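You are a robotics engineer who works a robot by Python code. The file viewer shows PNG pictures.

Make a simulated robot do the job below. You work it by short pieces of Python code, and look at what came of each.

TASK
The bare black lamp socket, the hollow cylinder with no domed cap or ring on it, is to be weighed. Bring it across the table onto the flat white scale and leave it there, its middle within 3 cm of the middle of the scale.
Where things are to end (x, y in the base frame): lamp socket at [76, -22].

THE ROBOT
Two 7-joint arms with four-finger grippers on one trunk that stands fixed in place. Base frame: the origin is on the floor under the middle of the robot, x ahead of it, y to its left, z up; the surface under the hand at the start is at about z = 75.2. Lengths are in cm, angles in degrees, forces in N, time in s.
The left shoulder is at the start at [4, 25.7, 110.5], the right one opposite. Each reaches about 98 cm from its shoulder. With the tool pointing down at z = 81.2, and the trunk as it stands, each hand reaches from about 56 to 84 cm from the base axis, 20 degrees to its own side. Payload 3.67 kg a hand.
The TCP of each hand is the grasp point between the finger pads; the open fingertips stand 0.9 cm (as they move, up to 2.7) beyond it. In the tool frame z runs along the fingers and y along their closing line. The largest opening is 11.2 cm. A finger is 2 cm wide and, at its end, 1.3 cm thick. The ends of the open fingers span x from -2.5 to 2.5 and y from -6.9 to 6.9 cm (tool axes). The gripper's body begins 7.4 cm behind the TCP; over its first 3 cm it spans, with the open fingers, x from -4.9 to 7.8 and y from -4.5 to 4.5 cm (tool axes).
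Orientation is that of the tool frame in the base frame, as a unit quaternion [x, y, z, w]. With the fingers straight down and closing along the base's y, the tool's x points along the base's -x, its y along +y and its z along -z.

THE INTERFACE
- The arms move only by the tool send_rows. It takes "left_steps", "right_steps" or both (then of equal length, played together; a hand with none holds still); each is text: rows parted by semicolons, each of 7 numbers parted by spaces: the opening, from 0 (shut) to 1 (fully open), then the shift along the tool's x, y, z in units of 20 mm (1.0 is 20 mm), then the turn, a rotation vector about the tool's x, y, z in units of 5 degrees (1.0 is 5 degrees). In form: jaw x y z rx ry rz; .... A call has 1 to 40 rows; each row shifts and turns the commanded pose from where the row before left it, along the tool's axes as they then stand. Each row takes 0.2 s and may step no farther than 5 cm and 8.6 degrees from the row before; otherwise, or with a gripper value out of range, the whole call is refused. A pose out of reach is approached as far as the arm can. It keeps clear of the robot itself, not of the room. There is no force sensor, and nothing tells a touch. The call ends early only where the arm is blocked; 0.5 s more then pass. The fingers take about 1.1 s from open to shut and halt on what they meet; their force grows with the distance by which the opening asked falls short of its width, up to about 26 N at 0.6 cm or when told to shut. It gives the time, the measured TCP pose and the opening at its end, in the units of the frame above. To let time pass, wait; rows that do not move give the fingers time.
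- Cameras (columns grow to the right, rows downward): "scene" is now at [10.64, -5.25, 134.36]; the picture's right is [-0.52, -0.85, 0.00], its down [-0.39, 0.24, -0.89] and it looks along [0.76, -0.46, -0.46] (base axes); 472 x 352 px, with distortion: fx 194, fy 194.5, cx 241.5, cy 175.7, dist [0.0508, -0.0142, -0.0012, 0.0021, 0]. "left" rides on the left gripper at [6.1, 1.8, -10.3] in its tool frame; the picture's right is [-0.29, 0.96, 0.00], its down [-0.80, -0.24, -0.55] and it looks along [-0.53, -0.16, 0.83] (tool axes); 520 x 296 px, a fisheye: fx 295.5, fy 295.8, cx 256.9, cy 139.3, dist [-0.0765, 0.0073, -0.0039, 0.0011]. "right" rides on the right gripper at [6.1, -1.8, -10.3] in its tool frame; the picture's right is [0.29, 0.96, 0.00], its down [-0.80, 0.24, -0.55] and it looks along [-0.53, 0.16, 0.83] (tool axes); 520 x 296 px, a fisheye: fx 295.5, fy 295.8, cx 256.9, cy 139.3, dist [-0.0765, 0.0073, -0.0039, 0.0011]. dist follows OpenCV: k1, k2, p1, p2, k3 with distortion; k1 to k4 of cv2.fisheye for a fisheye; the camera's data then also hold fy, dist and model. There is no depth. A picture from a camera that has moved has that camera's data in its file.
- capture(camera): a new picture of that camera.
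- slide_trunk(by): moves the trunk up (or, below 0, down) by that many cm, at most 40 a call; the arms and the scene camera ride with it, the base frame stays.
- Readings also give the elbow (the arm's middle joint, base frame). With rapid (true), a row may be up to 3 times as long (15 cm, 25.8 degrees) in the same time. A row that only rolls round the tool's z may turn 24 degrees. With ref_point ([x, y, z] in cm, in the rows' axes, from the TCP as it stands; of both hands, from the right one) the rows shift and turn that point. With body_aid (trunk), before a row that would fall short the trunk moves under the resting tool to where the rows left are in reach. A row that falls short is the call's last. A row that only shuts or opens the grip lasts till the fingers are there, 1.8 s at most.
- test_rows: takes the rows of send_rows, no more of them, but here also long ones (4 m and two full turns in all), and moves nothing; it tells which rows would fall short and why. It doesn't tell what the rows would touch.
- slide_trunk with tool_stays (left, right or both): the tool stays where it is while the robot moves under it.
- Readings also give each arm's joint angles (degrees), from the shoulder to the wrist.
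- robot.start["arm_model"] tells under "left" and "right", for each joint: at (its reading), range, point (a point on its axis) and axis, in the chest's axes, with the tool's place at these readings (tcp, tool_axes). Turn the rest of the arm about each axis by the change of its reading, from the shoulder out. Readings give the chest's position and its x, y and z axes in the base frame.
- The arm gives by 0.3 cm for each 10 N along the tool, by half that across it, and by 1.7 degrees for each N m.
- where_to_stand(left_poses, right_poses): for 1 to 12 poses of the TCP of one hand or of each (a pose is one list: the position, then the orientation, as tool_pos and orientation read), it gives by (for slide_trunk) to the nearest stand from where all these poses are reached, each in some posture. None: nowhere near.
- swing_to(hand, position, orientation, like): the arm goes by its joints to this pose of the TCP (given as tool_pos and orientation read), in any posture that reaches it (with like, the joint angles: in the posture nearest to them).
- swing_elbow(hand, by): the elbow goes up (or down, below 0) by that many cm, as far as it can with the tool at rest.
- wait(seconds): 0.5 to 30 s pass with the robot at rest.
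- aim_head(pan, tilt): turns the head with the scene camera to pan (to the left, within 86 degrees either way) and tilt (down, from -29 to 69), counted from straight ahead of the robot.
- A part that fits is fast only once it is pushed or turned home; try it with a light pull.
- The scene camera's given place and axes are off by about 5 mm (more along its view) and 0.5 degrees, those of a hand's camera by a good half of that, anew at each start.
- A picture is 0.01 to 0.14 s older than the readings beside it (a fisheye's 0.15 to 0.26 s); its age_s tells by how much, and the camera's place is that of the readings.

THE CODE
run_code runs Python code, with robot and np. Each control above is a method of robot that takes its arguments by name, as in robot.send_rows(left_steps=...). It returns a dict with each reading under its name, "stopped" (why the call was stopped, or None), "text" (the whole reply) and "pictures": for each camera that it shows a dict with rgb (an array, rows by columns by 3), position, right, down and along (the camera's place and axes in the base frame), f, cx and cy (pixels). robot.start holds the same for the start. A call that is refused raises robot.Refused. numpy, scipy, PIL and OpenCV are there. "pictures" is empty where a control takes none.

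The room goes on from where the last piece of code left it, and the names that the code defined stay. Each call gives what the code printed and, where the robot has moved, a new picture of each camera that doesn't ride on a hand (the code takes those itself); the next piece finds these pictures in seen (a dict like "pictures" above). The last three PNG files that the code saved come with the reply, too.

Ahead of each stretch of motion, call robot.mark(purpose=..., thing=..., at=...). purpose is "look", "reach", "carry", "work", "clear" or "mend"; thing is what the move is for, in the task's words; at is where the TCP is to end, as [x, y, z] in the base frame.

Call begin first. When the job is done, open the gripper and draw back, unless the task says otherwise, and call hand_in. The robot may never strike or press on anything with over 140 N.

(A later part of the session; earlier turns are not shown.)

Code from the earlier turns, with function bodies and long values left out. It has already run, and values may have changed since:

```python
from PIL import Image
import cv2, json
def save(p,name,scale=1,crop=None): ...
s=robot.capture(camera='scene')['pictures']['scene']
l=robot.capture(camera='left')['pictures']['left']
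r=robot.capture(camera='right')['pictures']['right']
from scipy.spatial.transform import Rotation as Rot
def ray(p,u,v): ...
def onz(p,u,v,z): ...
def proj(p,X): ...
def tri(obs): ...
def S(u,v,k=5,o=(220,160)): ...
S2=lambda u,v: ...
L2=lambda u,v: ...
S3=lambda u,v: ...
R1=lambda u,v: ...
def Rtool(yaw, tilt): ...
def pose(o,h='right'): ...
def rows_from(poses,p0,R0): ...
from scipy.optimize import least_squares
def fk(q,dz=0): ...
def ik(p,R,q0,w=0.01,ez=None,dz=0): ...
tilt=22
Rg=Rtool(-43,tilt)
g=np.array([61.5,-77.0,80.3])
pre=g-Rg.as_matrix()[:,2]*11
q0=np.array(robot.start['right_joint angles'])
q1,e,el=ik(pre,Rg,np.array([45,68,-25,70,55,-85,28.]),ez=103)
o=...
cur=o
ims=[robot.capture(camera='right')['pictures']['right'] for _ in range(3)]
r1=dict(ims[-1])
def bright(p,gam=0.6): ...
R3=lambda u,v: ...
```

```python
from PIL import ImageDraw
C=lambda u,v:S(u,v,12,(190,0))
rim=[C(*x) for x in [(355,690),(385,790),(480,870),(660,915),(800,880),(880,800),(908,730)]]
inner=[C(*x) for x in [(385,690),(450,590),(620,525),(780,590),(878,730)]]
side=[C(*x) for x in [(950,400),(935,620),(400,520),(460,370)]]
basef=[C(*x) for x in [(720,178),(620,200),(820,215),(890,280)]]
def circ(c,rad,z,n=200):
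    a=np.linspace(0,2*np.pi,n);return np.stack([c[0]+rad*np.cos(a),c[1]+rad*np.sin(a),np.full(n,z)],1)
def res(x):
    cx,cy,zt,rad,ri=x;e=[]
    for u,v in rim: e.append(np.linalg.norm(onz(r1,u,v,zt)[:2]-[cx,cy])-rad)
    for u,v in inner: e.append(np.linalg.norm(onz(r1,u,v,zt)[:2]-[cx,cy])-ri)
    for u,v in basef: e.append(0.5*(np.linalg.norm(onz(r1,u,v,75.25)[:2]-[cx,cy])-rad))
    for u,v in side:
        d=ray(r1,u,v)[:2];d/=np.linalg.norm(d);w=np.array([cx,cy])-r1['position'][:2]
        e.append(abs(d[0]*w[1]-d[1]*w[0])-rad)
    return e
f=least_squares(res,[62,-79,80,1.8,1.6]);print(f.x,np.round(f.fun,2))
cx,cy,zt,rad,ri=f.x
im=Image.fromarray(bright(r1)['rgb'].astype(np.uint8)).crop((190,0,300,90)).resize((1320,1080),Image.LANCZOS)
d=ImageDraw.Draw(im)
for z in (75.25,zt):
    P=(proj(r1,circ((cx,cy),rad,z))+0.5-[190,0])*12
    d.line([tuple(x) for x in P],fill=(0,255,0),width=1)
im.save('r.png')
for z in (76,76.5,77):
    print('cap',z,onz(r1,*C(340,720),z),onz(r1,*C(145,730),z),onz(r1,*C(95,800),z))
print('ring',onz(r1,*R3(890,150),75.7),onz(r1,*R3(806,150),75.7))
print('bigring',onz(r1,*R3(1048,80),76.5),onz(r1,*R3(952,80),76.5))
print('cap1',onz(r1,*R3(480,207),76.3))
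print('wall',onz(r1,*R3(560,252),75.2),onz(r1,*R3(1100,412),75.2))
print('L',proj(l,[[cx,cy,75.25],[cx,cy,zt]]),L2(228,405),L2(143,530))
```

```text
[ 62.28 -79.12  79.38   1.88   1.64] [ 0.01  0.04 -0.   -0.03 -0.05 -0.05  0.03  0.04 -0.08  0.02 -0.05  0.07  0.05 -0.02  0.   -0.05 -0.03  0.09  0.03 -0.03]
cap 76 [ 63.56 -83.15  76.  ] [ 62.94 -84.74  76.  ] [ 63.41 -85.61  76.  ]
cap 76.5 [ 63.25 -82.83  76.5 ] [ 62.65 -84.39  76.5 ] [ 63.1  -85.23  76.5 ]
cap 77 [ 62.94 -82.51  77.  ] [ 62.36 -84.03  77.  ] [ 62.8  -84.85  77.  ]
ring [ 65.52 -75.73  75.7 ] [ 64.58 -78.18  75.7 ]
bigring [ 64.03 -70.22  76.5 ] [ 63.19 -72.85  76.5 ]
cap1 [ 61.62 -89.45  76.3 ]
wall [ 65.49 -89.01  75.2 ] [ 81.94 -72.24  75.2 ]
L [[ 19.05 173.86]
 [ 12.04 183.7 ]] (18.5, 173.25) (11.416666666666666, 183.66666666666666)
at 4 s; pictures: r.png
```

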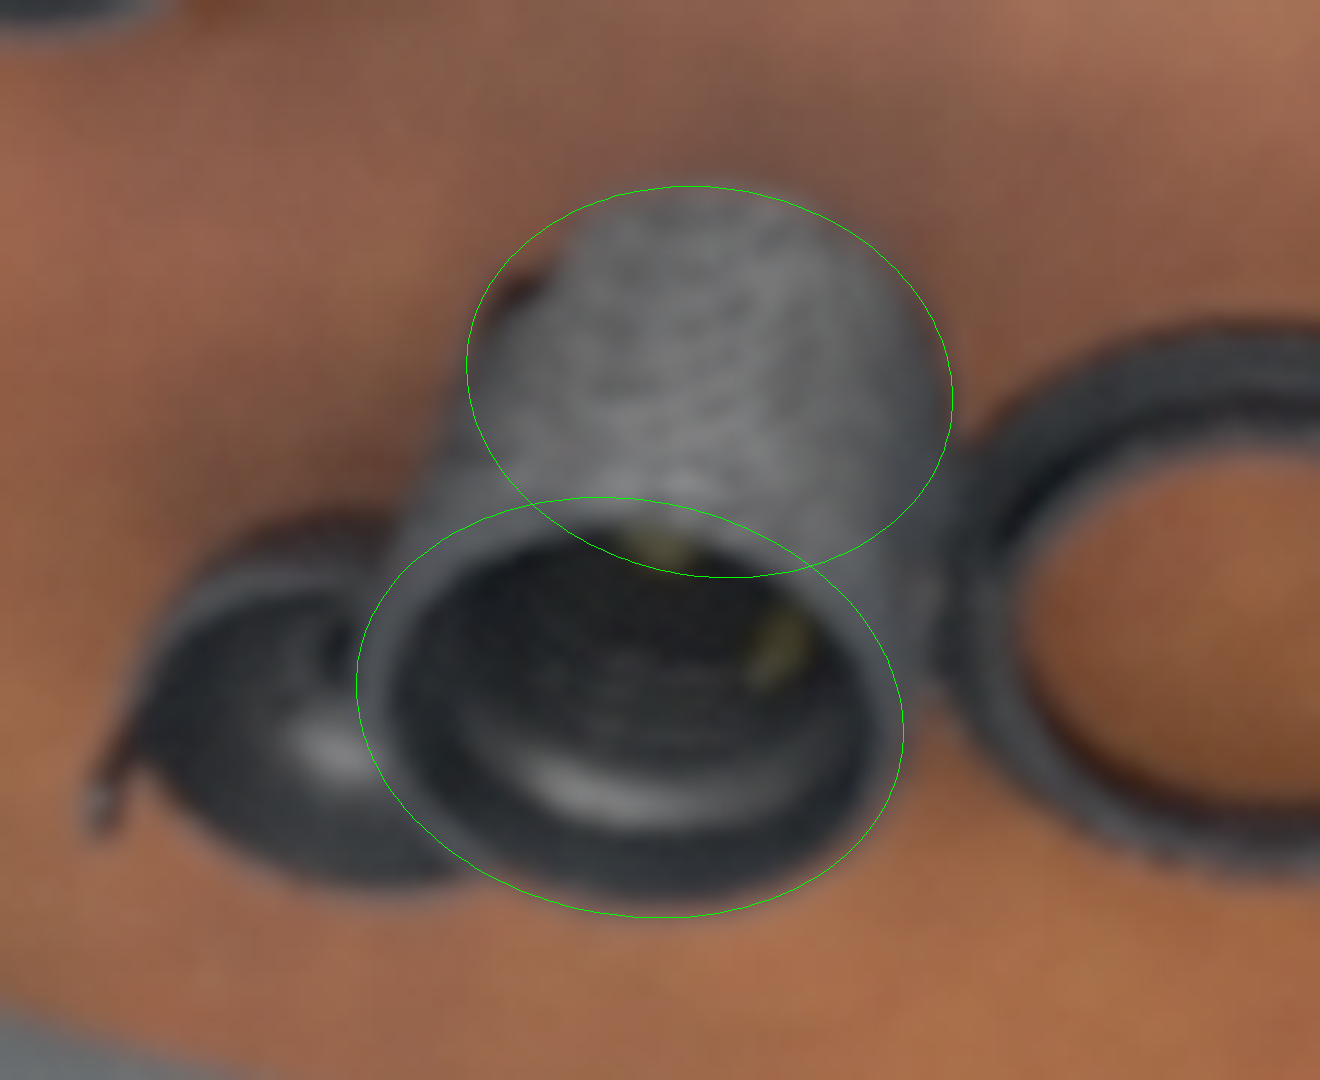

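```python
p1,R1_=pose(cur)
obs=[((2.5,-5.6,0.9),(415,95)),((0.5,-5.6,0.9),(403,215)),((-0.5,-5.6,0.9),(391,287)),((-2.5,-5.6,0.9),(386,392)),
     ((2.5,5.6,0.9),(1172,316)),((0.5,5.6,0.9),(1120,410)),((-0.5,5.6,0.9),(1092,465)),((-2.5,5.6,0.9),(1038,550))]
for X,uv in obs:
    d=R1_.inv().apply(ray(r1,*R3(*uv))); c=R1_.inv().apply(r1['position']-p1)
    print(X,(c+d*(0.9-c[2])/d[2]).round(2))
sock=np.array([62.22,-79.07])
for tilt,yaw in ((18,-50),(20,-50),(22,-50)):
    Rg=Rtool(yaw,tilt); zt_=Rg.as_matrix()[:,2]
    g=np.array([*sock,78.4])-1.35*zt_
    for yp in (-20,-10,0):
        poses=[(0.6,g-zt_*4,Rg),(0.6,g,Rg),(0,g+[-1,1,7],Rg),(0,[70,-50,89],Rtool((yaw+yp)/2,tilt)),(0,[75.5,-22,87],Rtool(yp,tilt)),(0,[75.5,-22,81],Rtool(yp,tilt))]
        print(tilt,yaw,yp,g,robot.test_rows(right_steps=rows_from(poses,p1,R1_))['text'])
    print(ik(g,Rg,np.array(cur['right_joint angles']),ez=103))
```

```text
(2.5, -5.6, 0.9) [ 2.6  -5.93  0.9 ]
(0.5, -5.6, 0.9) [ 0.77 -5.85  0.9 ]
(-0.5, -5.6, 0.9) [-0.45 -5.92  0.9 ]
(-2.5, -5.6, 0.9) [-2.38 -5.89  0.9 ]
(2.5, 5.6, 0.9) [2.55 5.62 0.9 ]
(0.5, 5.6, 0.9) [0.73 5.59 0.9 ]
(-0.5, 5.6, 0.9) [-0.4   5.65  0.9 ]
(-2.5, 5.6, 0.9) [-2.37  5.6   0.9 ]
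18 -50 -20 [ 61.95 -78.75  79.68] every row is in reach
18 -50 -10 [ 61.95 -78.75  79.68] every row is in reach
18 -50 0 [ 61.95 -78.75  79.68] every row is in reach
(array([ 61.63,  60.71, -52.09,  41.87,  63.22, -72.28,  28.37]), np.float64(0.0002861357748143905), array([ 22.06, -55.04, 103.  ]))
20 -50 -20 [ 61.92 -78.72  79.67] every row is in reach
20 -50 -10 [ 61.92 -78.72  79.67] every row is in reach
20 -50 0 [ 61.92 -78.72  79.67] every row is in reach
(array([ 60.15,  62.72, -53.1 ,  45.66,  63.6 , -70.33,  30.91]), np.float64(0.00027063831370133956), array([ 20.96, -55.69, 103.  ]))
22 -50 -20 [ 61.89 -78.68  79.65] every row is in reach
22 -50 -10 [ 61.89 -78.68  79.65] every row is in reach
22 -50 0 [ 61.89 -78.68  79.65] every row is in reach
(array([ 58.61,  64.44, -53.52,  49.03,  63.34, -68.45,  33.3 ]), np.float64(0.0002579381224434376), array([ 19.97, -56.22, 103.  ]))
at 4 s; pictures: scene
```

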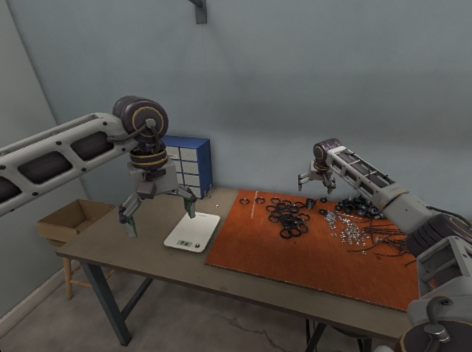

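```python
from scipy.spatial.transform import Slerp
from math import comb
def bez(P,t):
    n=len(P)-1; return sum(comb(n,i)*(1-t)**(n-i)*t**i*np.array(P[i],float) for i in range(n+1))
sock=np.array([62.42,-79.04]); tilt=20
Rg=Rtool(-50,tilt); zt_=Rg.as_matrix()[:,2]
g=np.array([*sock,78.4])-1.35*zt_
p1,R1_=pose(cur)
sl=Slerp([0,1],Rot.concatenate([R1_,Rg]))
ts=[0.10,0.27,0.46,0.64,0.79,0.90,0.97,1.0]
poses=[(0.6,bez([p1,g-zt_*5.5,g],t),sl(min(1,t/0.7))) for t in ts]
rows=rows_from(poses,p1,R1_)
print(robot.test_rows(right_steps=rows)['text'])
robot.mark(purpose='reach',thing='bare black lamp socket',at=[float(x) for x in g])
cur=robot.send_rows(right_steps=rows); print(cur['text'],g)
r2=robot.capture(camera='right')['pictures']['right']
im=Image.fromarray(bright(r2,0.75)['rgb'].astype(np.uint8)).resize((1560,888),Image.LANCZOS)
d=ImageDraw.Draw(im)
for z in (75.25,79.45):
    P=(proj(r2,circ((62.25,-79.1),1.88,z))+0.5)*3
    d.line([tuple(x) for x in P],fill=(0,255,0),width=1)
im.save('r.png')
```

```text
every row is in reach
t: 5.7
left_tool_pos: [50.0, -9.02, 105.78]
left_orientation: [0.0, 1.0, 0.001, 0.0]
left_width: 11.22
left_joint angles: [96.6, 8.5, -73.3, 85.5, -84.8, 108.0, -101.2]
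left_elbow: [39.27, 27.57, 115.45]
right_tool_pos: [62.22, -78.57, 79.42]
right_orientation: [0.416, 0.893, -0.073, 0.155]
right_width: 6.79
right_joint angles: [49.4, 57.3, -27.0, 47.2, 47.4, -76.4, 27.6]
right_elbow: [21.07, -54.76, 99.72]
right joints allow a turn about the tool's z of: [150.0, -200.0]
trunk travel left (down, up): [-22.5, 28.9]
chest position: [0.58, -0.42, 110.45]
chest axes: [[1.0, 0.0, -0.0049], [0.0, 1.0, 0.0029], [0.0049, -0.0029, 1.0]]
head pan, tilt: [-31.4, 27.2] [ 62.12 -78.69  79.67]
at 6 s; pictures: scene, r.png
```

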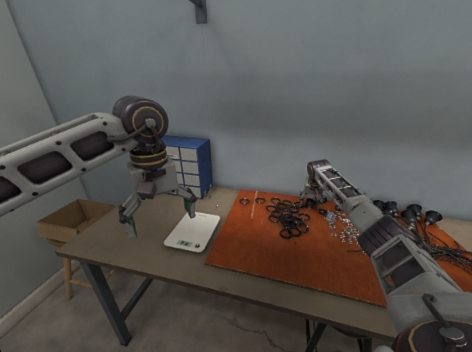

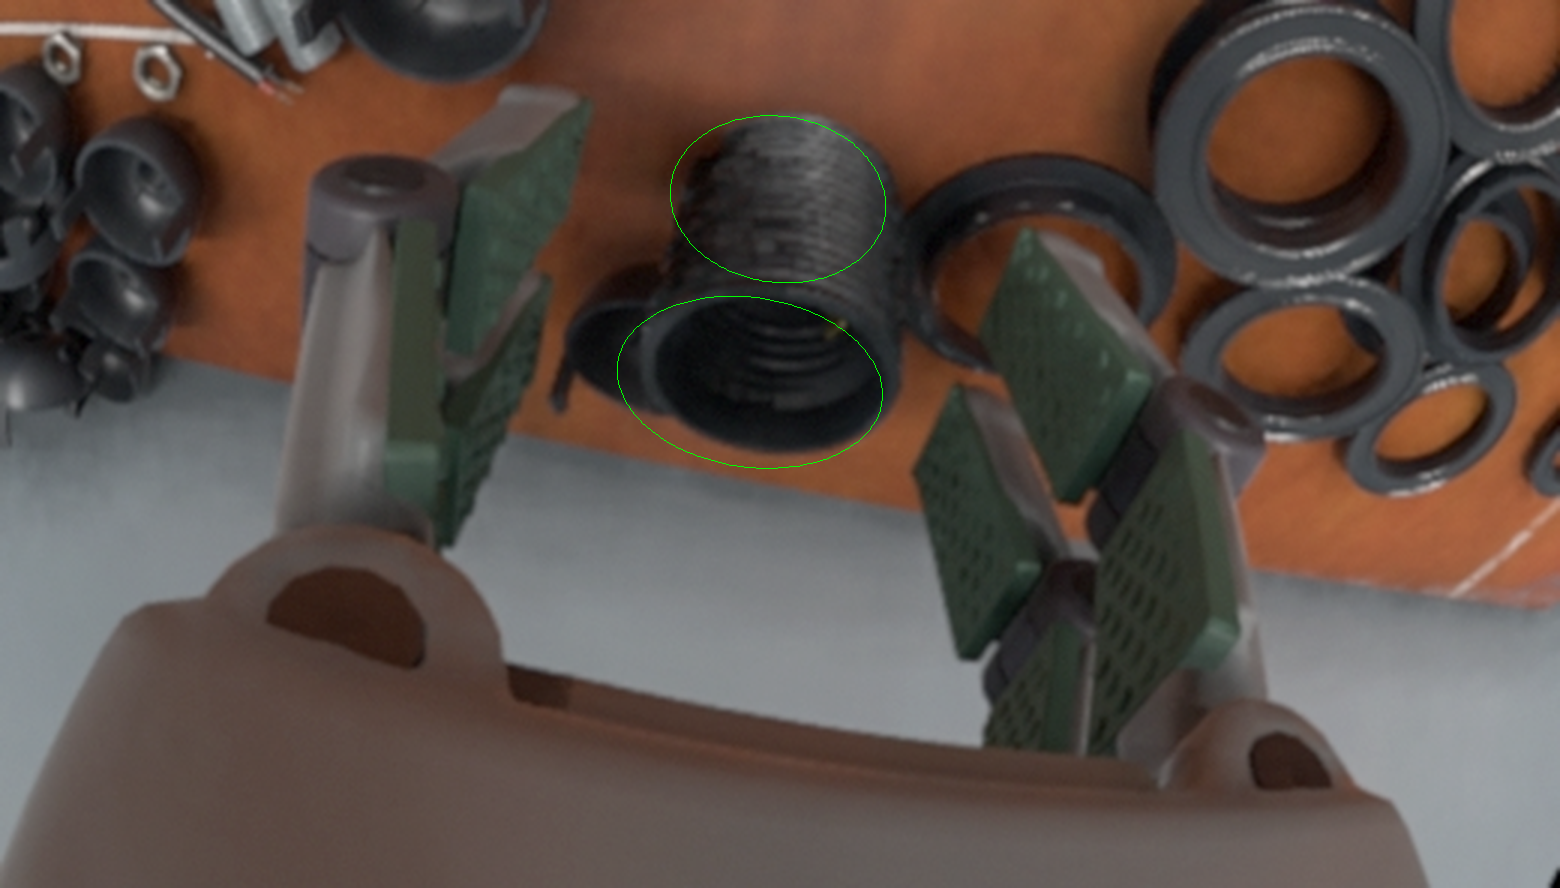

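```python
ims=[robot.capture(camera='right') for _ in range(3)]
print(ims[-1]['text'])
r2=dict(ims[-1]['pictures']['right']); r2['rgb']=np.mean([i['pictures']['right']['rgb'] for i in ims],0)
print({k:v for k,v in r2.items() if k!='rgb'})
im=Image.fromarray(bright(r2,0.6)['rgb'].astype(np.uint8)).crop((150,10,410,180)).resize((1560,1020),Image.LANCZOS)
d=ImageDraw.Draw(im)
for z in (75.25,79.45):
    P=(proj(r2,circ((62.25,-79.1),1.88,z))+0.5-[150,10])*6
    d.line([tuple(x) for x in P],fill=(0,255,0),width=1)
im.save('r.png')
```

```text
taken
{'position': array([ 54.89, -72.76,  87.23]), 'right': array([ 0.56,  0.82, -0.1 ]), 'down': array([ 0.55, -0.27,  0.79]), 'along': array([ 0.62, -0.5 , -0.6 ]), 'f': 295.5, 'cx': 256.9, 'cy': 139.3, 'fy': 295.8, 'dist': array([-0.08,  0.01, -0.  ,  0.  ]), 'model': 'fisheye', 'age_s': 0.191}
at 6 s; pictures: r.png
```

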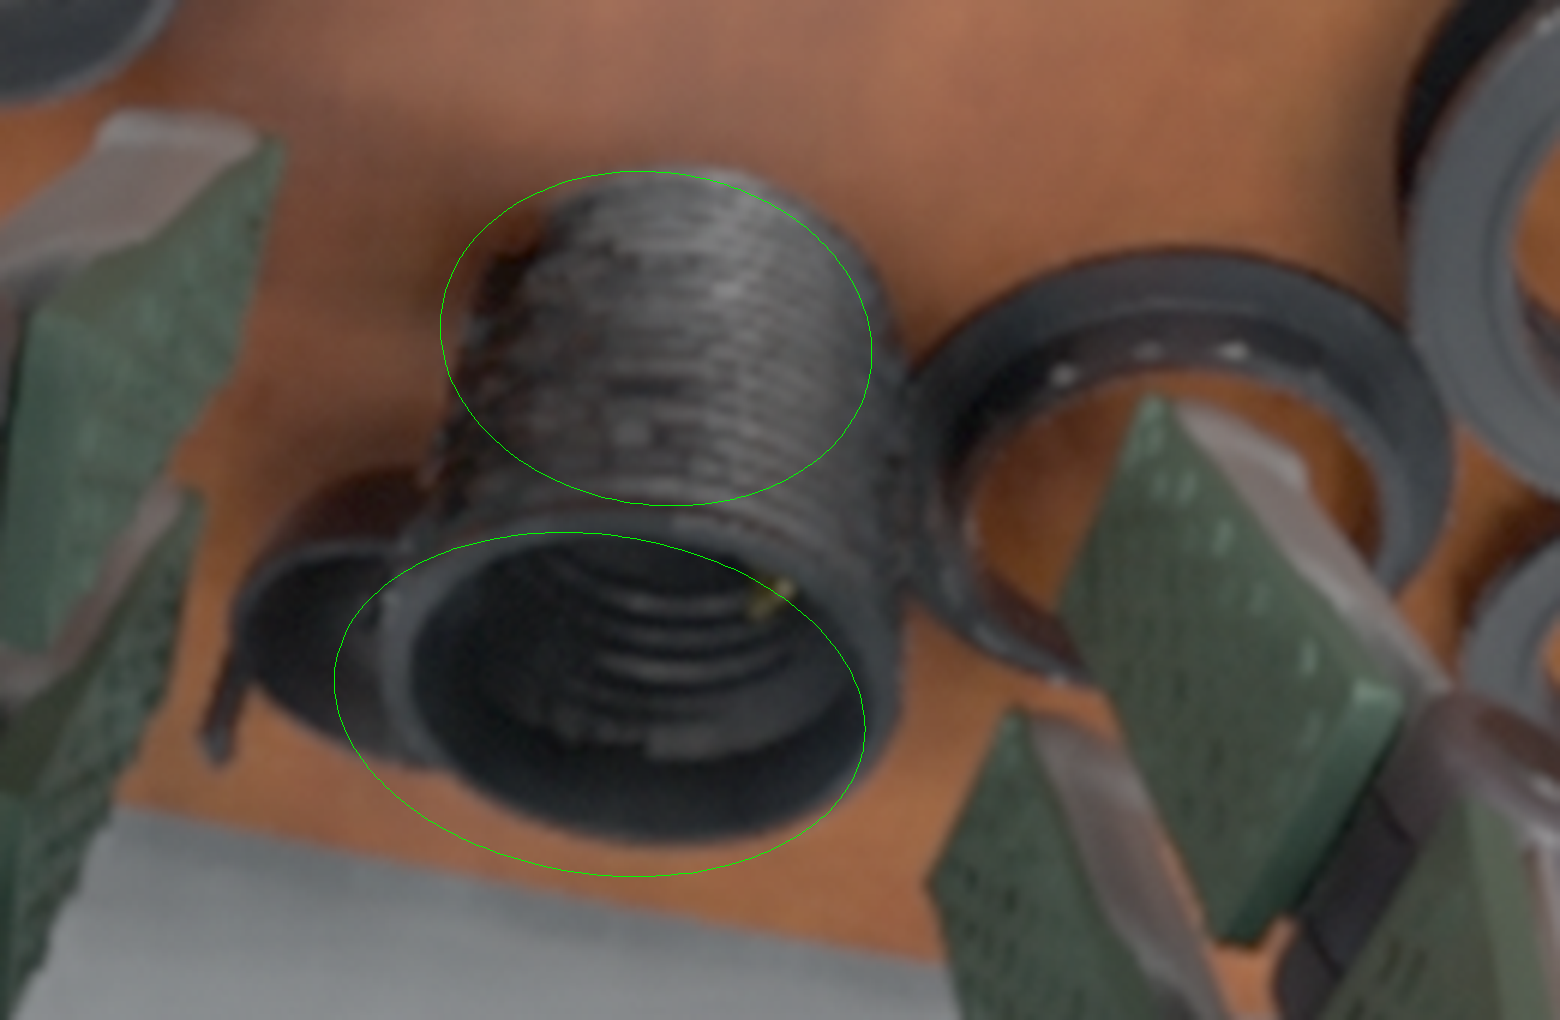

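```python
C2=lambda u,v:S(u,v,6,(150,10))
rim2=[C2(*x) for x in [(380,650),(440,768),(560,828),(680,845),(820,815),(900,705),(660,508),(480,530)]]
base2=[C2(*x) for x in [(700,168),(590,188),(800,205),(870,270)]]
def res2(x):
    cx,cy,zt,rad=x;e=[]
    for u,v in rim2: e.append(np.linalg.norm(onz(r2,u,v,zt)[:2]-[cx,cy])-rad)
    for u,v in base2: e.append(0.5*(np.linalg.norm(onz(r2,u,v,75.25)[:2]-[cx,cy])-rad))
    return e
f=least_squares(res2,[62,-79,80,1.8]);print(f.x,np.round(f.fun,2))
p2,R2_=pose(cur)
for z in (f.x[2],78.3,77.2): print(z,R2_.inv().apply(np.array([f.x[0],f.x[1],z])-p2))
c=R2_.inv().apply(r2['position']-p2)
for y,uv in [(-3.4-.15,(285,140)),(-3.4-.15,(238,375)),(3.4-.15,(1150,395)),(3.4-.15,(1055,612)),(3.4-.15,(1012,710)),(3.4-.15,(925,885))]:
    d=R2_.inv().apply(ray(r2,*C2(*uv))); X=c+d*(y-c[1])/d[1]
    print(X,(p2+R2_.apply(X)))
print('ring',tri([(r1,*R3(890,150)),(r2,*C2(1178,470))]))
print('clip',tri([(r1,*C(97,805)),(r2,*C2(217,750))]))
print('brass',tri([(r1,*C(775,645)),(r2,*C2(770,598))]))
for X in [(2.5,1.9,2.6),(2.5,3.2,2.6),(-2.5,-1.9,2.6),(-0.5,-1.9,2.6)]: print(X,p2+R2_.apply(X))
```

```text
[ 62.36 -78.85  79.18   1.85] [ 0.01  0.01 -0.02 -0.01  0.03  0.   -0.01 -0.    0.02 -0.01 -0.01 -0.02]
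79.17907999568143 [-0.21 -0.07  0.33]
78.3 [ 0.09 -0.07  1.16]
77.2 [ 0.46 -0.07  2.19]
[ 2.67 -3.55  1.72] [ 58.26 -79.38  76.91]
[ 0.62 -3.55  2.14] [ 59.59 -80.96  77.2 ]
[2.56 3.25 2.11] [ 63.61 -75.18  76.57]
[0.54 3.25 2.07] [ 64.83 -76.63  77.28]
[-0.41  3.25  2.02] [ 65.4  -77.3   77.65]
[-2.38  3.25  2.09] [ 66.6  -78.74  78.25]
ring (array([ 65.83, -75.76,  75.13]), [array([ 1., -1.]), array([-1.6,  1.8])])
clip (array([ 63.07, -84.93,  76.88]), [array([1.1, 0.9]), array([-1.9, -1.3])])
brass (array([ 63.35, -78.63,  77.54]), [array([ 1.6, -0.1]), array([-3. ,  0.3])])
(2.5, 1.9, 2.6) [ 62.72 -76.22  76.13]
(2.5, 3.2, 2.6) [ 63.72 -75.39  76.12]
(-2.5, -1.9, 2.6) [ 62.84 -82.27  77.82]
(-0.5, -1.9, 2.6) [ 61.63 -80.83  77.14]
at 6 s; pictures: none, as the robot has not moved
```

```python
cur=robot.send_rows(right_steps='0.2 0 0 0 0 0 0'); print(cur['text'])
r3=robot.capture(camera='right')['pictures']['right']
r3=robot.capture(camera='right')['pictures']['right']
save(bright(r3,0.7),'r.png',3)
# scale: corners from the left hand's picture
save(l,'l.png',8,(155,105,305,235))
```

```text
t: 6.5
left_tool_pos: [50.0, -9.02, 105.77]
left_orientation: [0.0, 1.0, 0.001, 0.0]
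left_width: 11.22
left_joint angles: [96.6, 8.5, -73.3, 85.5, -84.8, 108.0, -101.2]
left_elbow: [39.27, 27.57, 115.45]
right_tool_pos: [62.16, -78.71, 79.5]
right_orientation: [0.416, 0.893, -0.073, 0.155]
right_width: 3.78
right_joint angles: [49.6, 57.3, -27.0, 47.0, 47.4, -76.5, 27.4]
right_elbow: [21.32, -54.19, 99.54]
right joints allow a turn about the tool's z of: [150.0, -200.0]
trunk travel left (down, up): [-22.5, 28.9]
chest position: [0.57, -0.41, 110.45]
chest axes: [[1.0, 0.0, -0.0048], [0.0, 1.0, 0.0028], [0.0048, -0.0028, 1.0]]
head pan, tilt: [-31.4, 27.2]
at 7 s; pictures: scene, r.png, l.png
```

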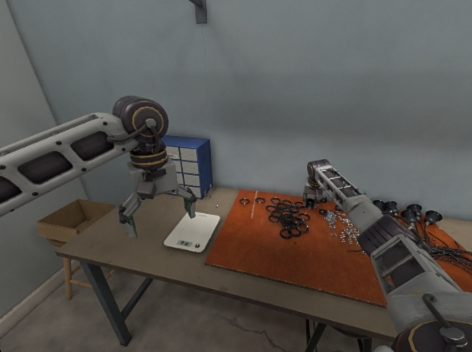

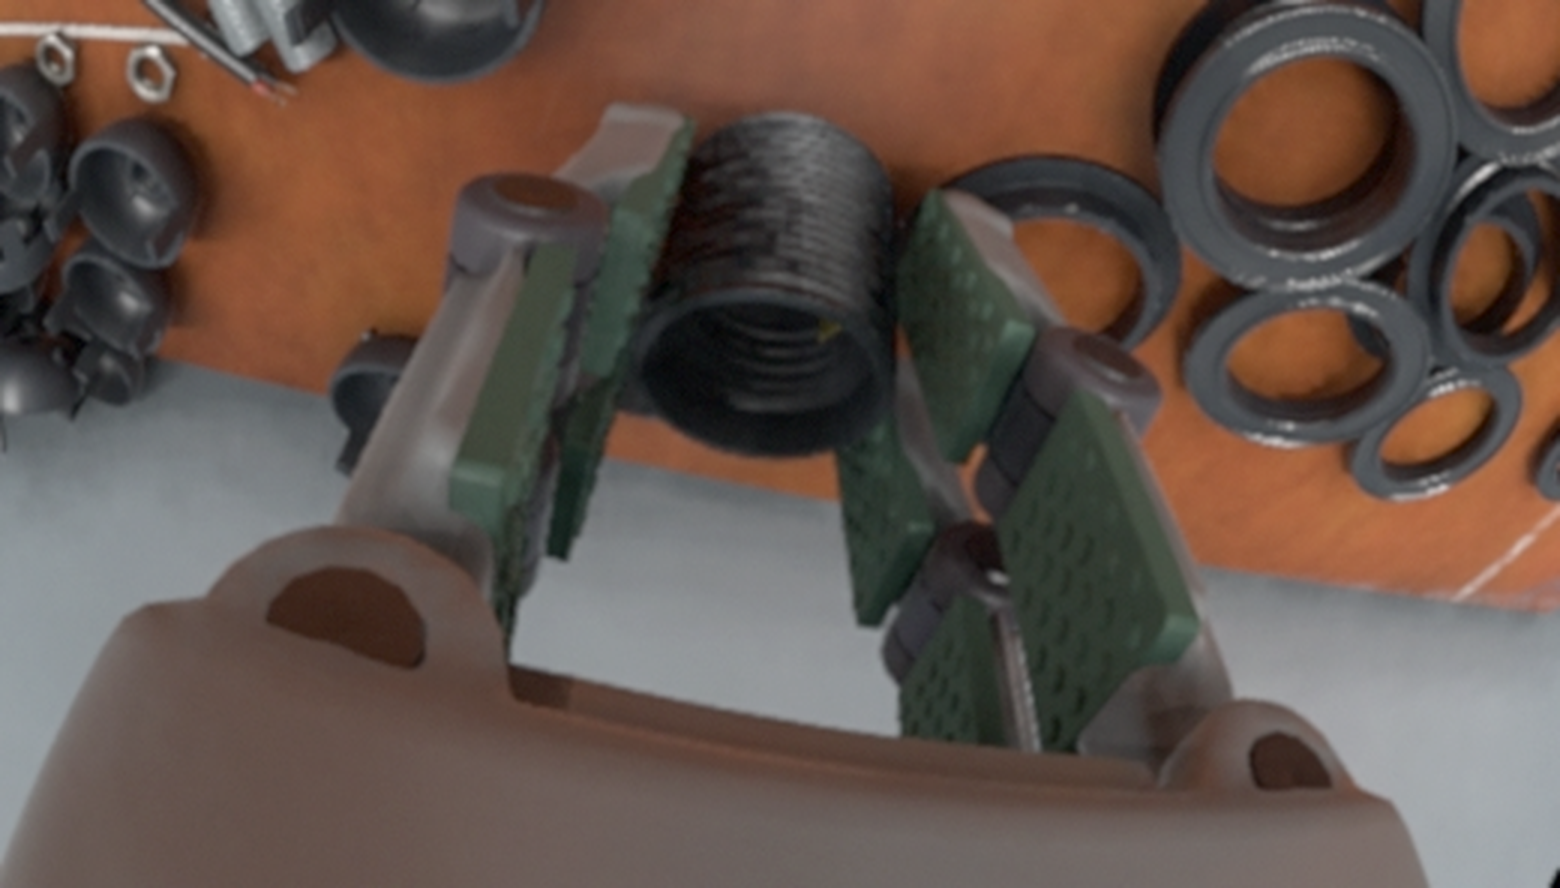

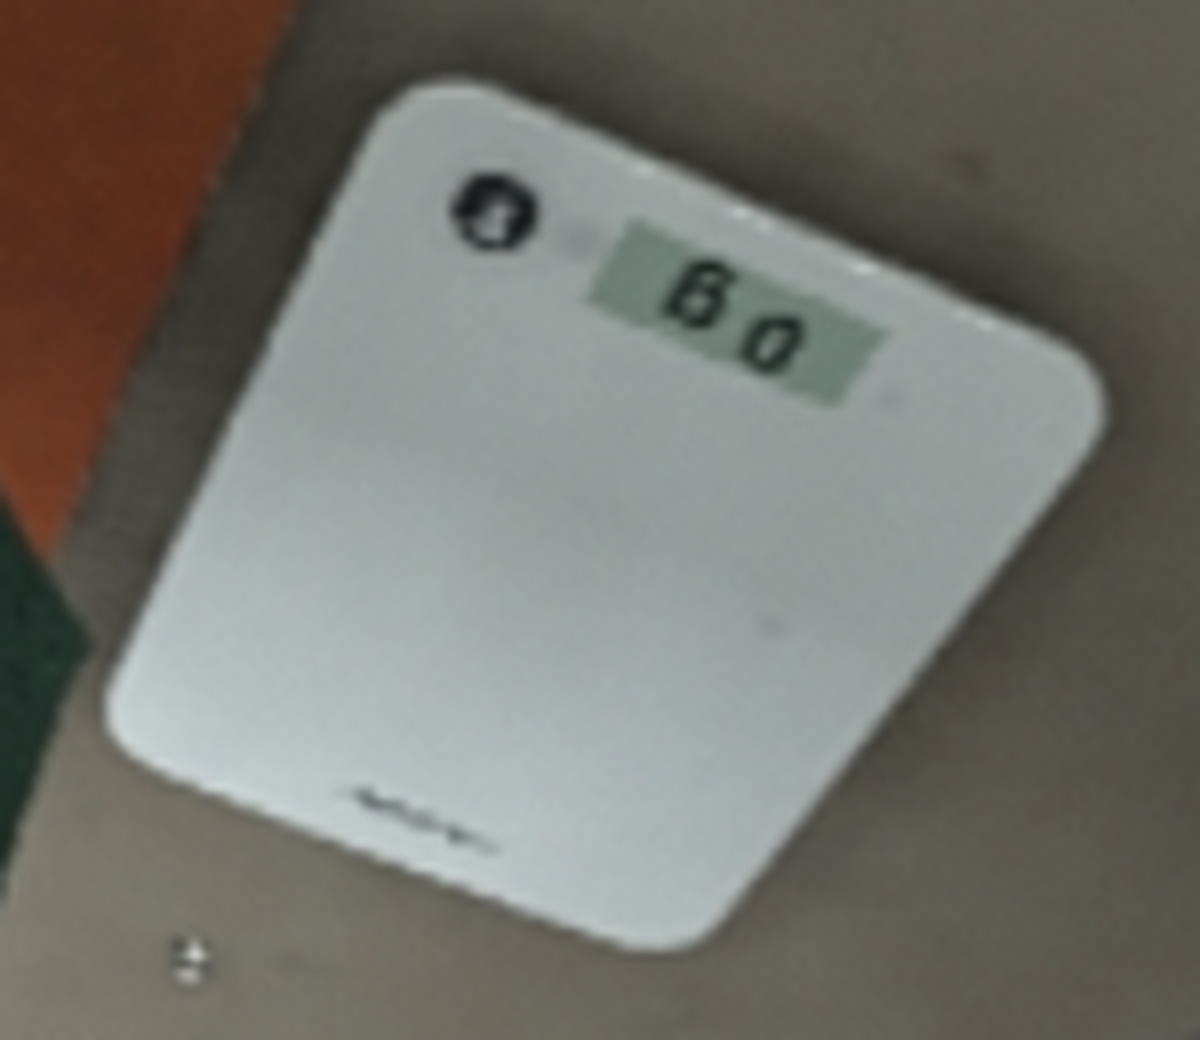

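```python
def path(P,n,ease=True):
    tt=np.linspace(0,1,600);X=np.array([bez(P,t) for t in tt]);L=np.r_[0,np.cumsum(np.linalg.norm(np.diff(X,axis=0),axis=1))]
    v=np.minimum(1,np.minimum((np.arange(n)+0.8)/4.5,(n-np.arange(n)-0.2)/4.5)) if ease else np.ones(n)
    sfrac=np.cumsum(v)/v.sum()
    return [np.array([np.interp(f*L[-1],L,X[:,k]) for k in range(3)]) for f in sfrac],sfrac
p3,R3_=pose(cur)
sock_tool=R3_.inv().apply(np.array([62.36,-78.88,75.25])-p3)   # socket's foot in the tool frame
print(sock_tool)
Rp=Rot.from_euler('z',40,degrees=True)*R3_
foot=np.array([75.8,-22.2,76.3])
place=foot-Rp.apply(sock_tool)
above=place+[0,0,3.5]
P=[p3,p3+[-0.5,0.5,12],p3+[-1,2,14],[70,-45,90],above+[-1,-3,6],above]
X,sf=path(P,22)
poses=[(0.2,x,Rot.from_euler('z',40*np.clip((f-0.06)/0.86,0,1),degrees=True)*R3_) for x,f in zip(X,sf)]
print(np.round(X,1),place)
rows=rows_from(poses+[(0.2,place,Rp)],p3,R3_)
t=robot.test_rows(right_steps=rows)['text'];print(t)
print(np.linalg.norm(np.diff([p3]+X,axis=0),axis=1).max())
if t.startswith('every'):
    robot.mark(purpose='carry',thing='bare black lamp socket',at=[float(x) for x in place])
    cur=robot.send_rows(right_steps=rows_from(poses,p3,R3_)); print(cur['text'])
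    robot.capture(camera='right')
    r4=robot.capture(camera='right')['pictures']['right']; l4=robot.capture(camera='left')['pictures']['left']
    save(r4,'r.png',3); save(l4,'l.png',3)
```

```text
[1.19 0.05 4.09]
[[ 62.1 -78.7  80.2]
 [ 62.1 -78.6  81.6]
 [ 62.  -78.3  83.9]
 [ 62.1 -77.1  86.7]
 [ 62.6 -74.3  89. ]
 [ 63.3 -70.9  90.1]
 [ 64.1 -67.3  90.6]
 [ 65.  -63.8  90.8]
 [ 65.9 -60.2  90.9]
 [ 66.7 -56.6  90.8]
 [ 67.6 -53.1  90.7]
 [ 68.5 -49.5  90.5]
 [ 69.4 -46.   90.2]
 [ 70.3 -42.4  89.9]
 [ 71.2 -38.9  89.5]
 [ 72.1 -35.4  89. ]
 [ 73.  -31.9  88.4]
 [ 73.9 -28.4  87.6]
 [ 74.6 -25.5  86.6]
 [ 75.1 -23.6  85.6]
 [ 75.4 -22.5  84.6]
 [ 75.5 -22.2  84. ]] [ 75.54 -22.2   80.55]
every row is in reach
3.6708706474825985
t: 11.3
left_tool_pos: [50.0, -9.02, 105.78]
left_orientation: [0.0, 1.0, 0.001, 0.0]
left_width: 11.22
left_joint angles: [96.9, 8.1, -73.2, 85.2, -84.7, 108.2, -101.1]
left_elbow: [38.74, 27.7, 115.54]
right_tool_pos: [75.62, -21.9, 84.27]
right_orientation: [0.089, 0.981, -0.013, 0.171]
right_width: 3.78
right_joint angles: [59.6, 25.7, -46.5, 73.7, 41.1, -91.4, 40.0]
right_elbow: [32.94, -38.83, 95.61]
right joints allow a turn about the tool's z of: [170.0, -220.0]
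trunk travel left (down, up): [-22.5, 28.9]
chest position: [0.56, -0.06, 110.4]
chest axes: [[1.0, 0.0, -0.0055], [0.0, 1.0, 0.0011], [0.0055, -0.0011, 1.0]]
head pan, tilt: [-31.4, 27.2]
at 11 s; pictures: scene, r.png, l.png
```

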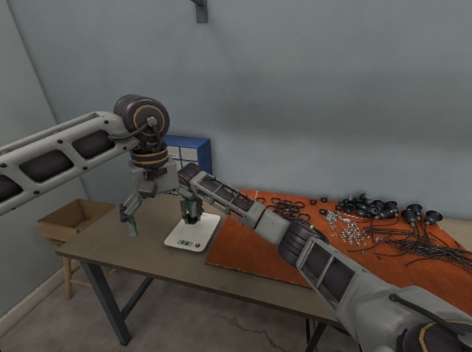

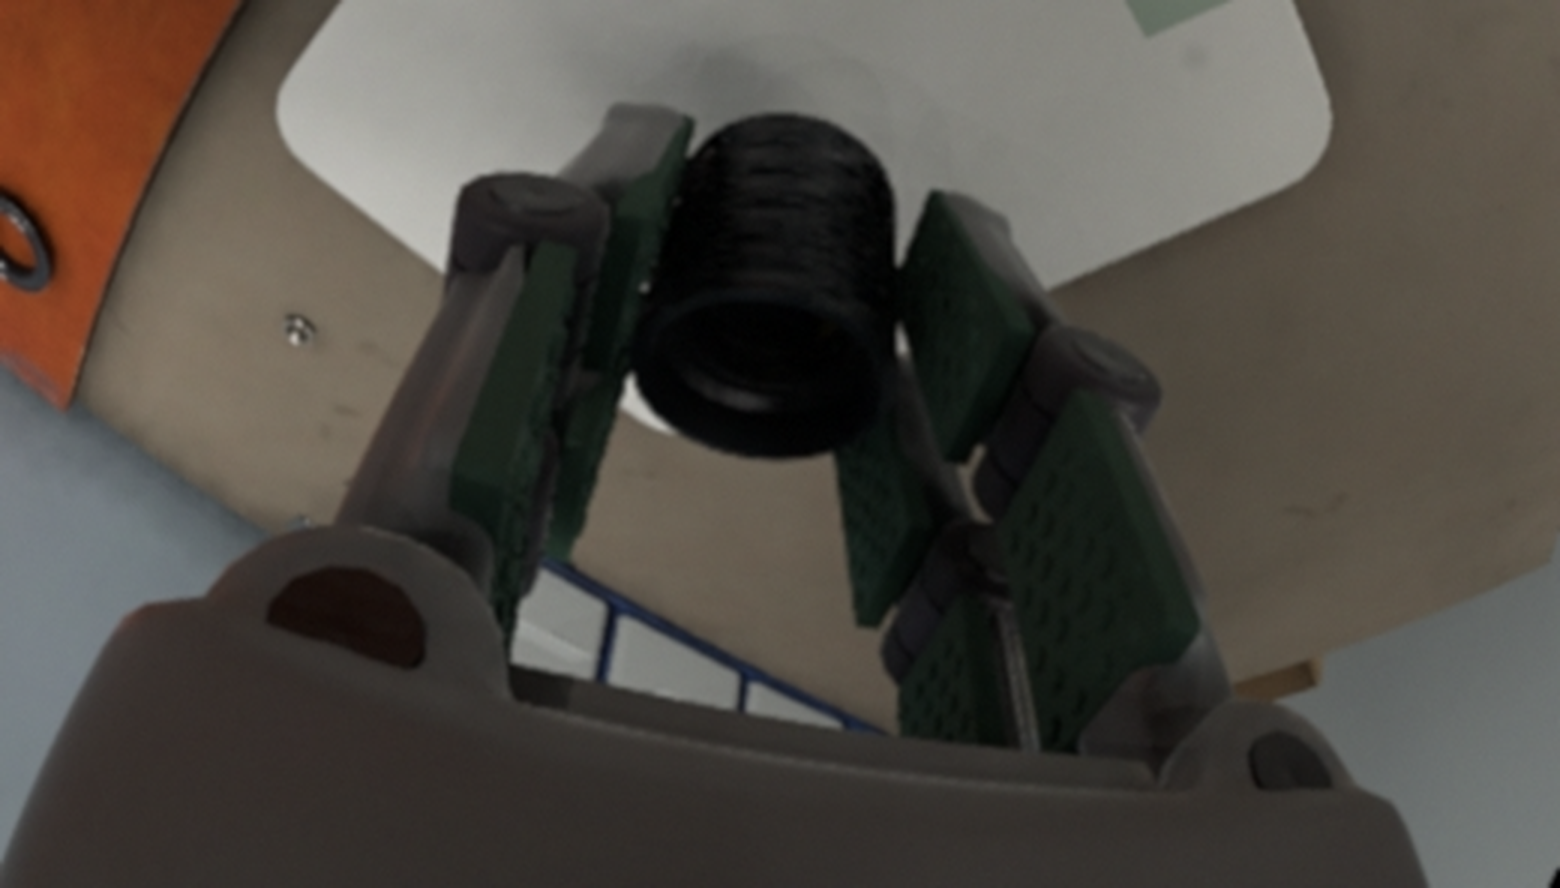

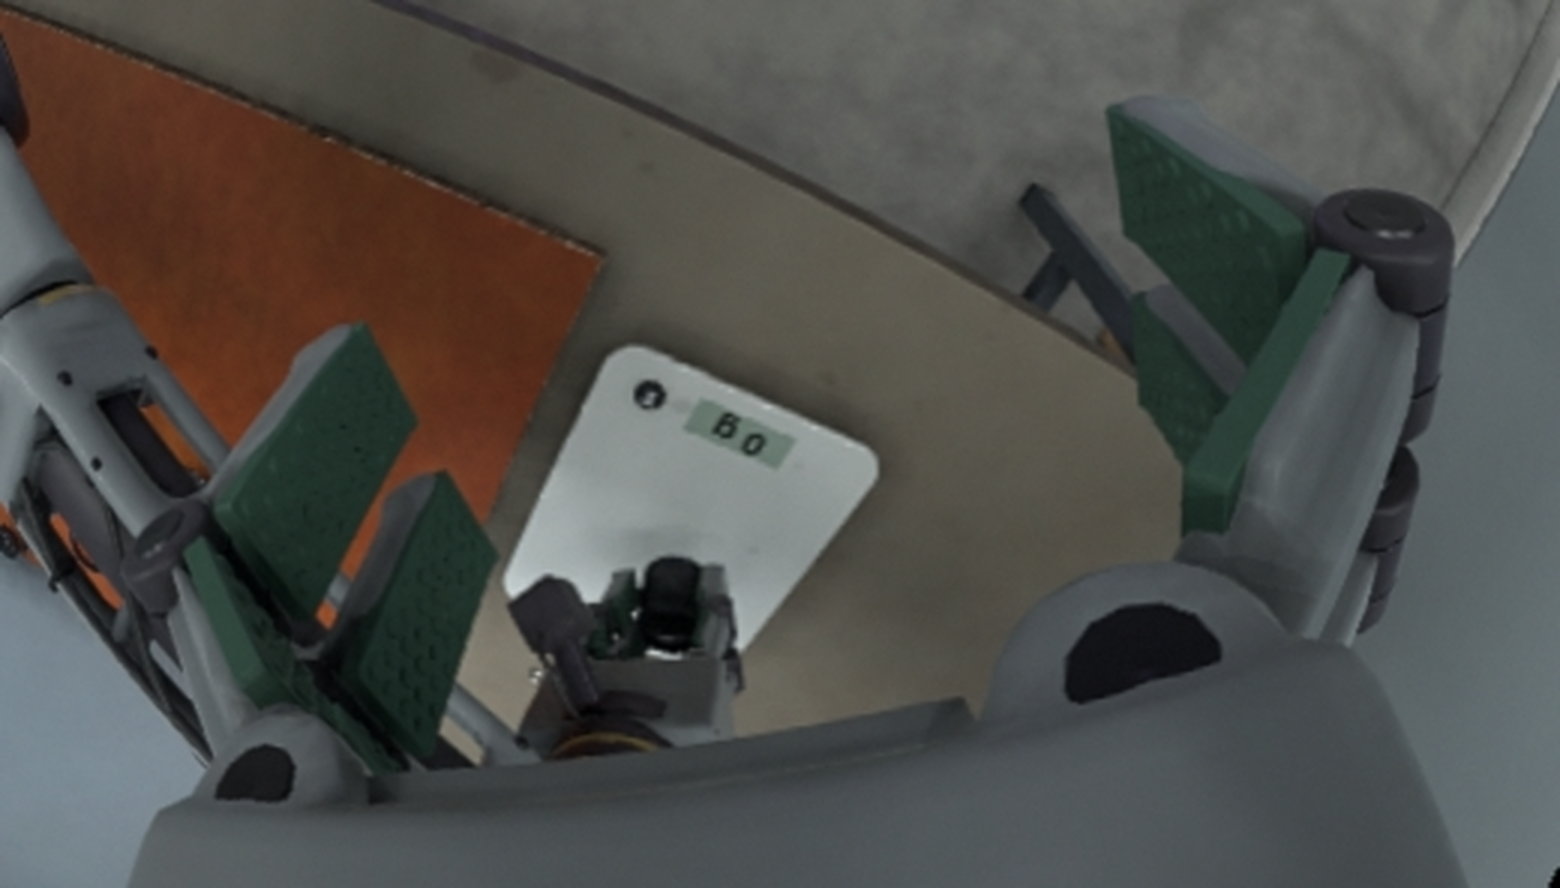

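```python
L8=lambda u,v:S(u,v,8,(155,105))
print('disp',tri([(r4,*R3(1146,39)),(l,*L8(834,412))]))
print('spot',tri([(r4,*R3(1195,55)),(l,*L8(890,398))]))
print('screw',tri([(r4,*R3(299,330)),(l,*L8(190,960))]))
print('screw',tri([(r4,*R3(299,330)),(r,*R1(657,549))]))
# edges
def edgepts(p,th,box):
    g_=cv2.GaussianBlur(np.asarray(p['rgb'],np.float32).min(2),(0,0),0.5)
    k=6;G=cv2.resize(g_,None,fx=k,fy=k,interpolation=cv2.INTER_CUBIC)
    m=(G>th).astype(np.uint8)
    cs,_=cv2.findContours(m,cv2.RETR_LIST,cv2.CHAIN_APPROX_NONE)
    pts=np.vstack([c[:,0] for c in cs if len(c)>300]).astype(float)
    pts=(pts+0.5)/k-0.5
    return pts[(pts[:,0]>box[0])&(pts[:,0]<box[2])&(pts[:,1]>box[1])&(pts[:,1]<box[3])][::6]
eL=edgepts(l,115,(166,110,296,226)); eL=eL[np.linalg.norm(eL-L8(190,960),axis=1)>6]
eR=np.vstack([edgepts(r4,112,(88,2,146,90)),edgepts(r4,100,(352,2,450,96))])
import matplotlib; matplotlib.use('Agg'); import matplotlib.pyplot as plt
fig,ax=plt.subplots(1,3,figsize=(18,6.5))
for a,z in zip(ax,(75.9,76.4,76.9)):
    A=np.array([onz(l,*x,z) for x in eL]);B=np.array([onz(r4,*x,z) for x in eR])
    a.plot(A[:,0],A[:,1],'b.',ms=2);a.plot(B[:,0],B[:,1],'r.',ms=2);a.set_aspect('equal');a.set_title(str(z));a.grid()
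    print(z,cv2.minAreaRect(A[:,:2].astype(np.float32)))
plt.tight_layout();plt.savefig('e.png',dpi=85)
p4,R4_=pose(cur); print('foot',p4+R4_.apply(sock_tool),(R4_*R3_.inv()).as_rotvec(degrees=True))
```

```text
disp (array([ 72.62, -15.59,  76.45]), [array([-0.3, -1.2]), array([0.3, 0.4])])
spot (array([ 72.69, -14.39,  76.34]), [array([-0.2, -1.1]), array([0.3, 0.4])])
screw (array([ 90.47, -40.94,  71.95]), [array([-1.5, -1.4]), array([1. , 0.5])])
screw (array([ 88.36, -39.  ,  73.85]), [array([ 0. , -0.1]), array([-0.,  0.])])
Traceback (most recent call last):
  File "code16", line 18, in <module>
    import matplotlib; matplotlib.use('Agg'); import matplotlib.pyplot as plt
    ^^^^^^^^^^^^^^^^^
ModuleNotFoundError: No module named 'matplotlib'
at 11 s; pictures: none, as the robot has not moved
```

```python
from scipy.spatial import cKDTree
im=Image.new('RGB',(1500,560),'white');d=ImageDraw.Draw(im)
for i,z in enumerate((75.6,76.1,76.6)):
    A=np.array([onz(l,*x,z) for x in eL]);B=np.array([onz(r4,*x,z) for x in eR])
    for Q,c in ((A,'blue'),(B,'red')):
        for x in Q:
            u=i*500+250+(x[0]-75.5)*18;v=280-(x[1]+22.5)*18;d.ellipse([u-1,v-1,u+1,v+1],fill=c)
    print(z,cv2.minAreaRect(A[:,:2].astype(np.float32)))
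im.save('e.png')
def res3(x):
    z,dx,dy=x
    A=np.array([onz(l,*q,z) for q in eL])[:,:2]+[dx,dy];B=np.array([onz(r4,*q,z) for q in eR])[:,:2]
    dd,ii=cKDTree(A).query(B,k=2)
    t=A[ii[:,1]]-A[ii[:,0]];t/=np.linalg.norm(t,axis=1)[:,None]+1e-9;w=B-A[ii[:,0]]
    return np.abs(t[:,0]*w[:,1]-t[:,1]*w[:,0])
f=least_squares(res3,[76.2,0,0],loss='cauchy',f_scale=0.1,diff_step=None,x_scale=1);print(f.x,np.median(f.fun))
p4,R4_=pose(cur); print('foot',p4+R4_.apply(sock_tool),(R4_*R3_.inv()).as_rotvec(degrees=True))
```

```text
75.6 ((76.1300277709961, -23.220985412597656), (17.119176864624023, 22.397998809814453), 45.108253479003906)
76.1 ((75.7334976196289, -23.025358200073242), (16.908294677734375, 22.122095108032227), 45.10823440551758)
76.6 ((75.33698272705078, -22.82973861694336), (16.697416305541992, 21.846187591552734), 45.108238220214844)
[75.29 -0.05  0.75] 0.02823525592476584
foot [ 75.89 -21.88  80.02] [ 0.31 -0.2  39.65]
at 11 s; pictures: e.png
```

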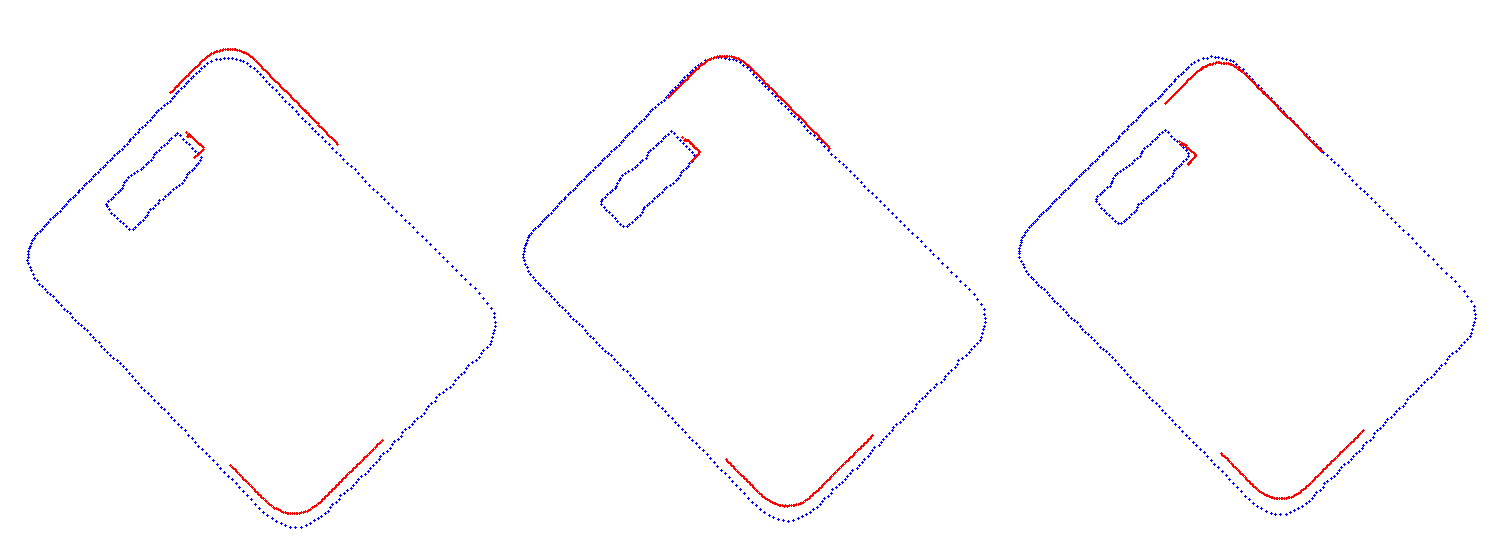

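```python
tgt=np.array([75.9,-22.3,76.75])-Rp.apply(sock_tool)
sl=Slerp([0,1],Rot.concatenate([R4_,Rp]))
poses=[(0.2,p4+(tgt-p4)*t,sl(t)) for t in (0.25,0.6,0.87,1.0)]
cur=robot.send_rows(right_steps=rows_from(poses,p4,R4_)); print(cur['text'])
robot.capture(camera='right')
r5=robot.capture(camera='right')['pictures']['right']; l5=robot.capture(camera='left')['pictures']['left']
save(r5,'r.png',3); save(l5,'l.png',8,(155,105,305,235))
p5,R5_=pose(cur); print('foot',p5+R5_.apply(sock_tool))
```

```text
t: 12.7
left_tool_pos: [50.0, -9.01, 105.77]
left_orientation: [0.0, 1.0, 0.001, 0.0]
left_width: 11.22
left_joint angles: [96.8, 8.1, -73.2, 85.2, -84.7, 108.2, -101.1]
left_elbow: [38.74, 27.7, 115.54]
right_tool_pos: [75.76, -22.48, 80.86]
right_orientation: [0.083, 0.981, -0.018, 0.173]
right_width: 3.78
right_joint angles: [57.2, 26.1, -47.1, 72.8, 39.9, -88.3, 39.2]
right_elbow: [32.48, -38.82, 94.58]
right joints allow a turn about the tool's z of: [170.0, -220.0]
trunk travel left (down, up): [-22.5, 28.9]
chest position: [0.55, -0.06, 110.4]
chest axes: [[1.0, 0.0, -0.0055], [0.0, 1.0, 0.0011], [0.0055, -0.0011, 1.0]]
head pan, tilt: [-31.4, 27.2]
foot [ 76.04 -22.51  76.61]
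at 13 s; pictures: scene, r.png, l.png
```

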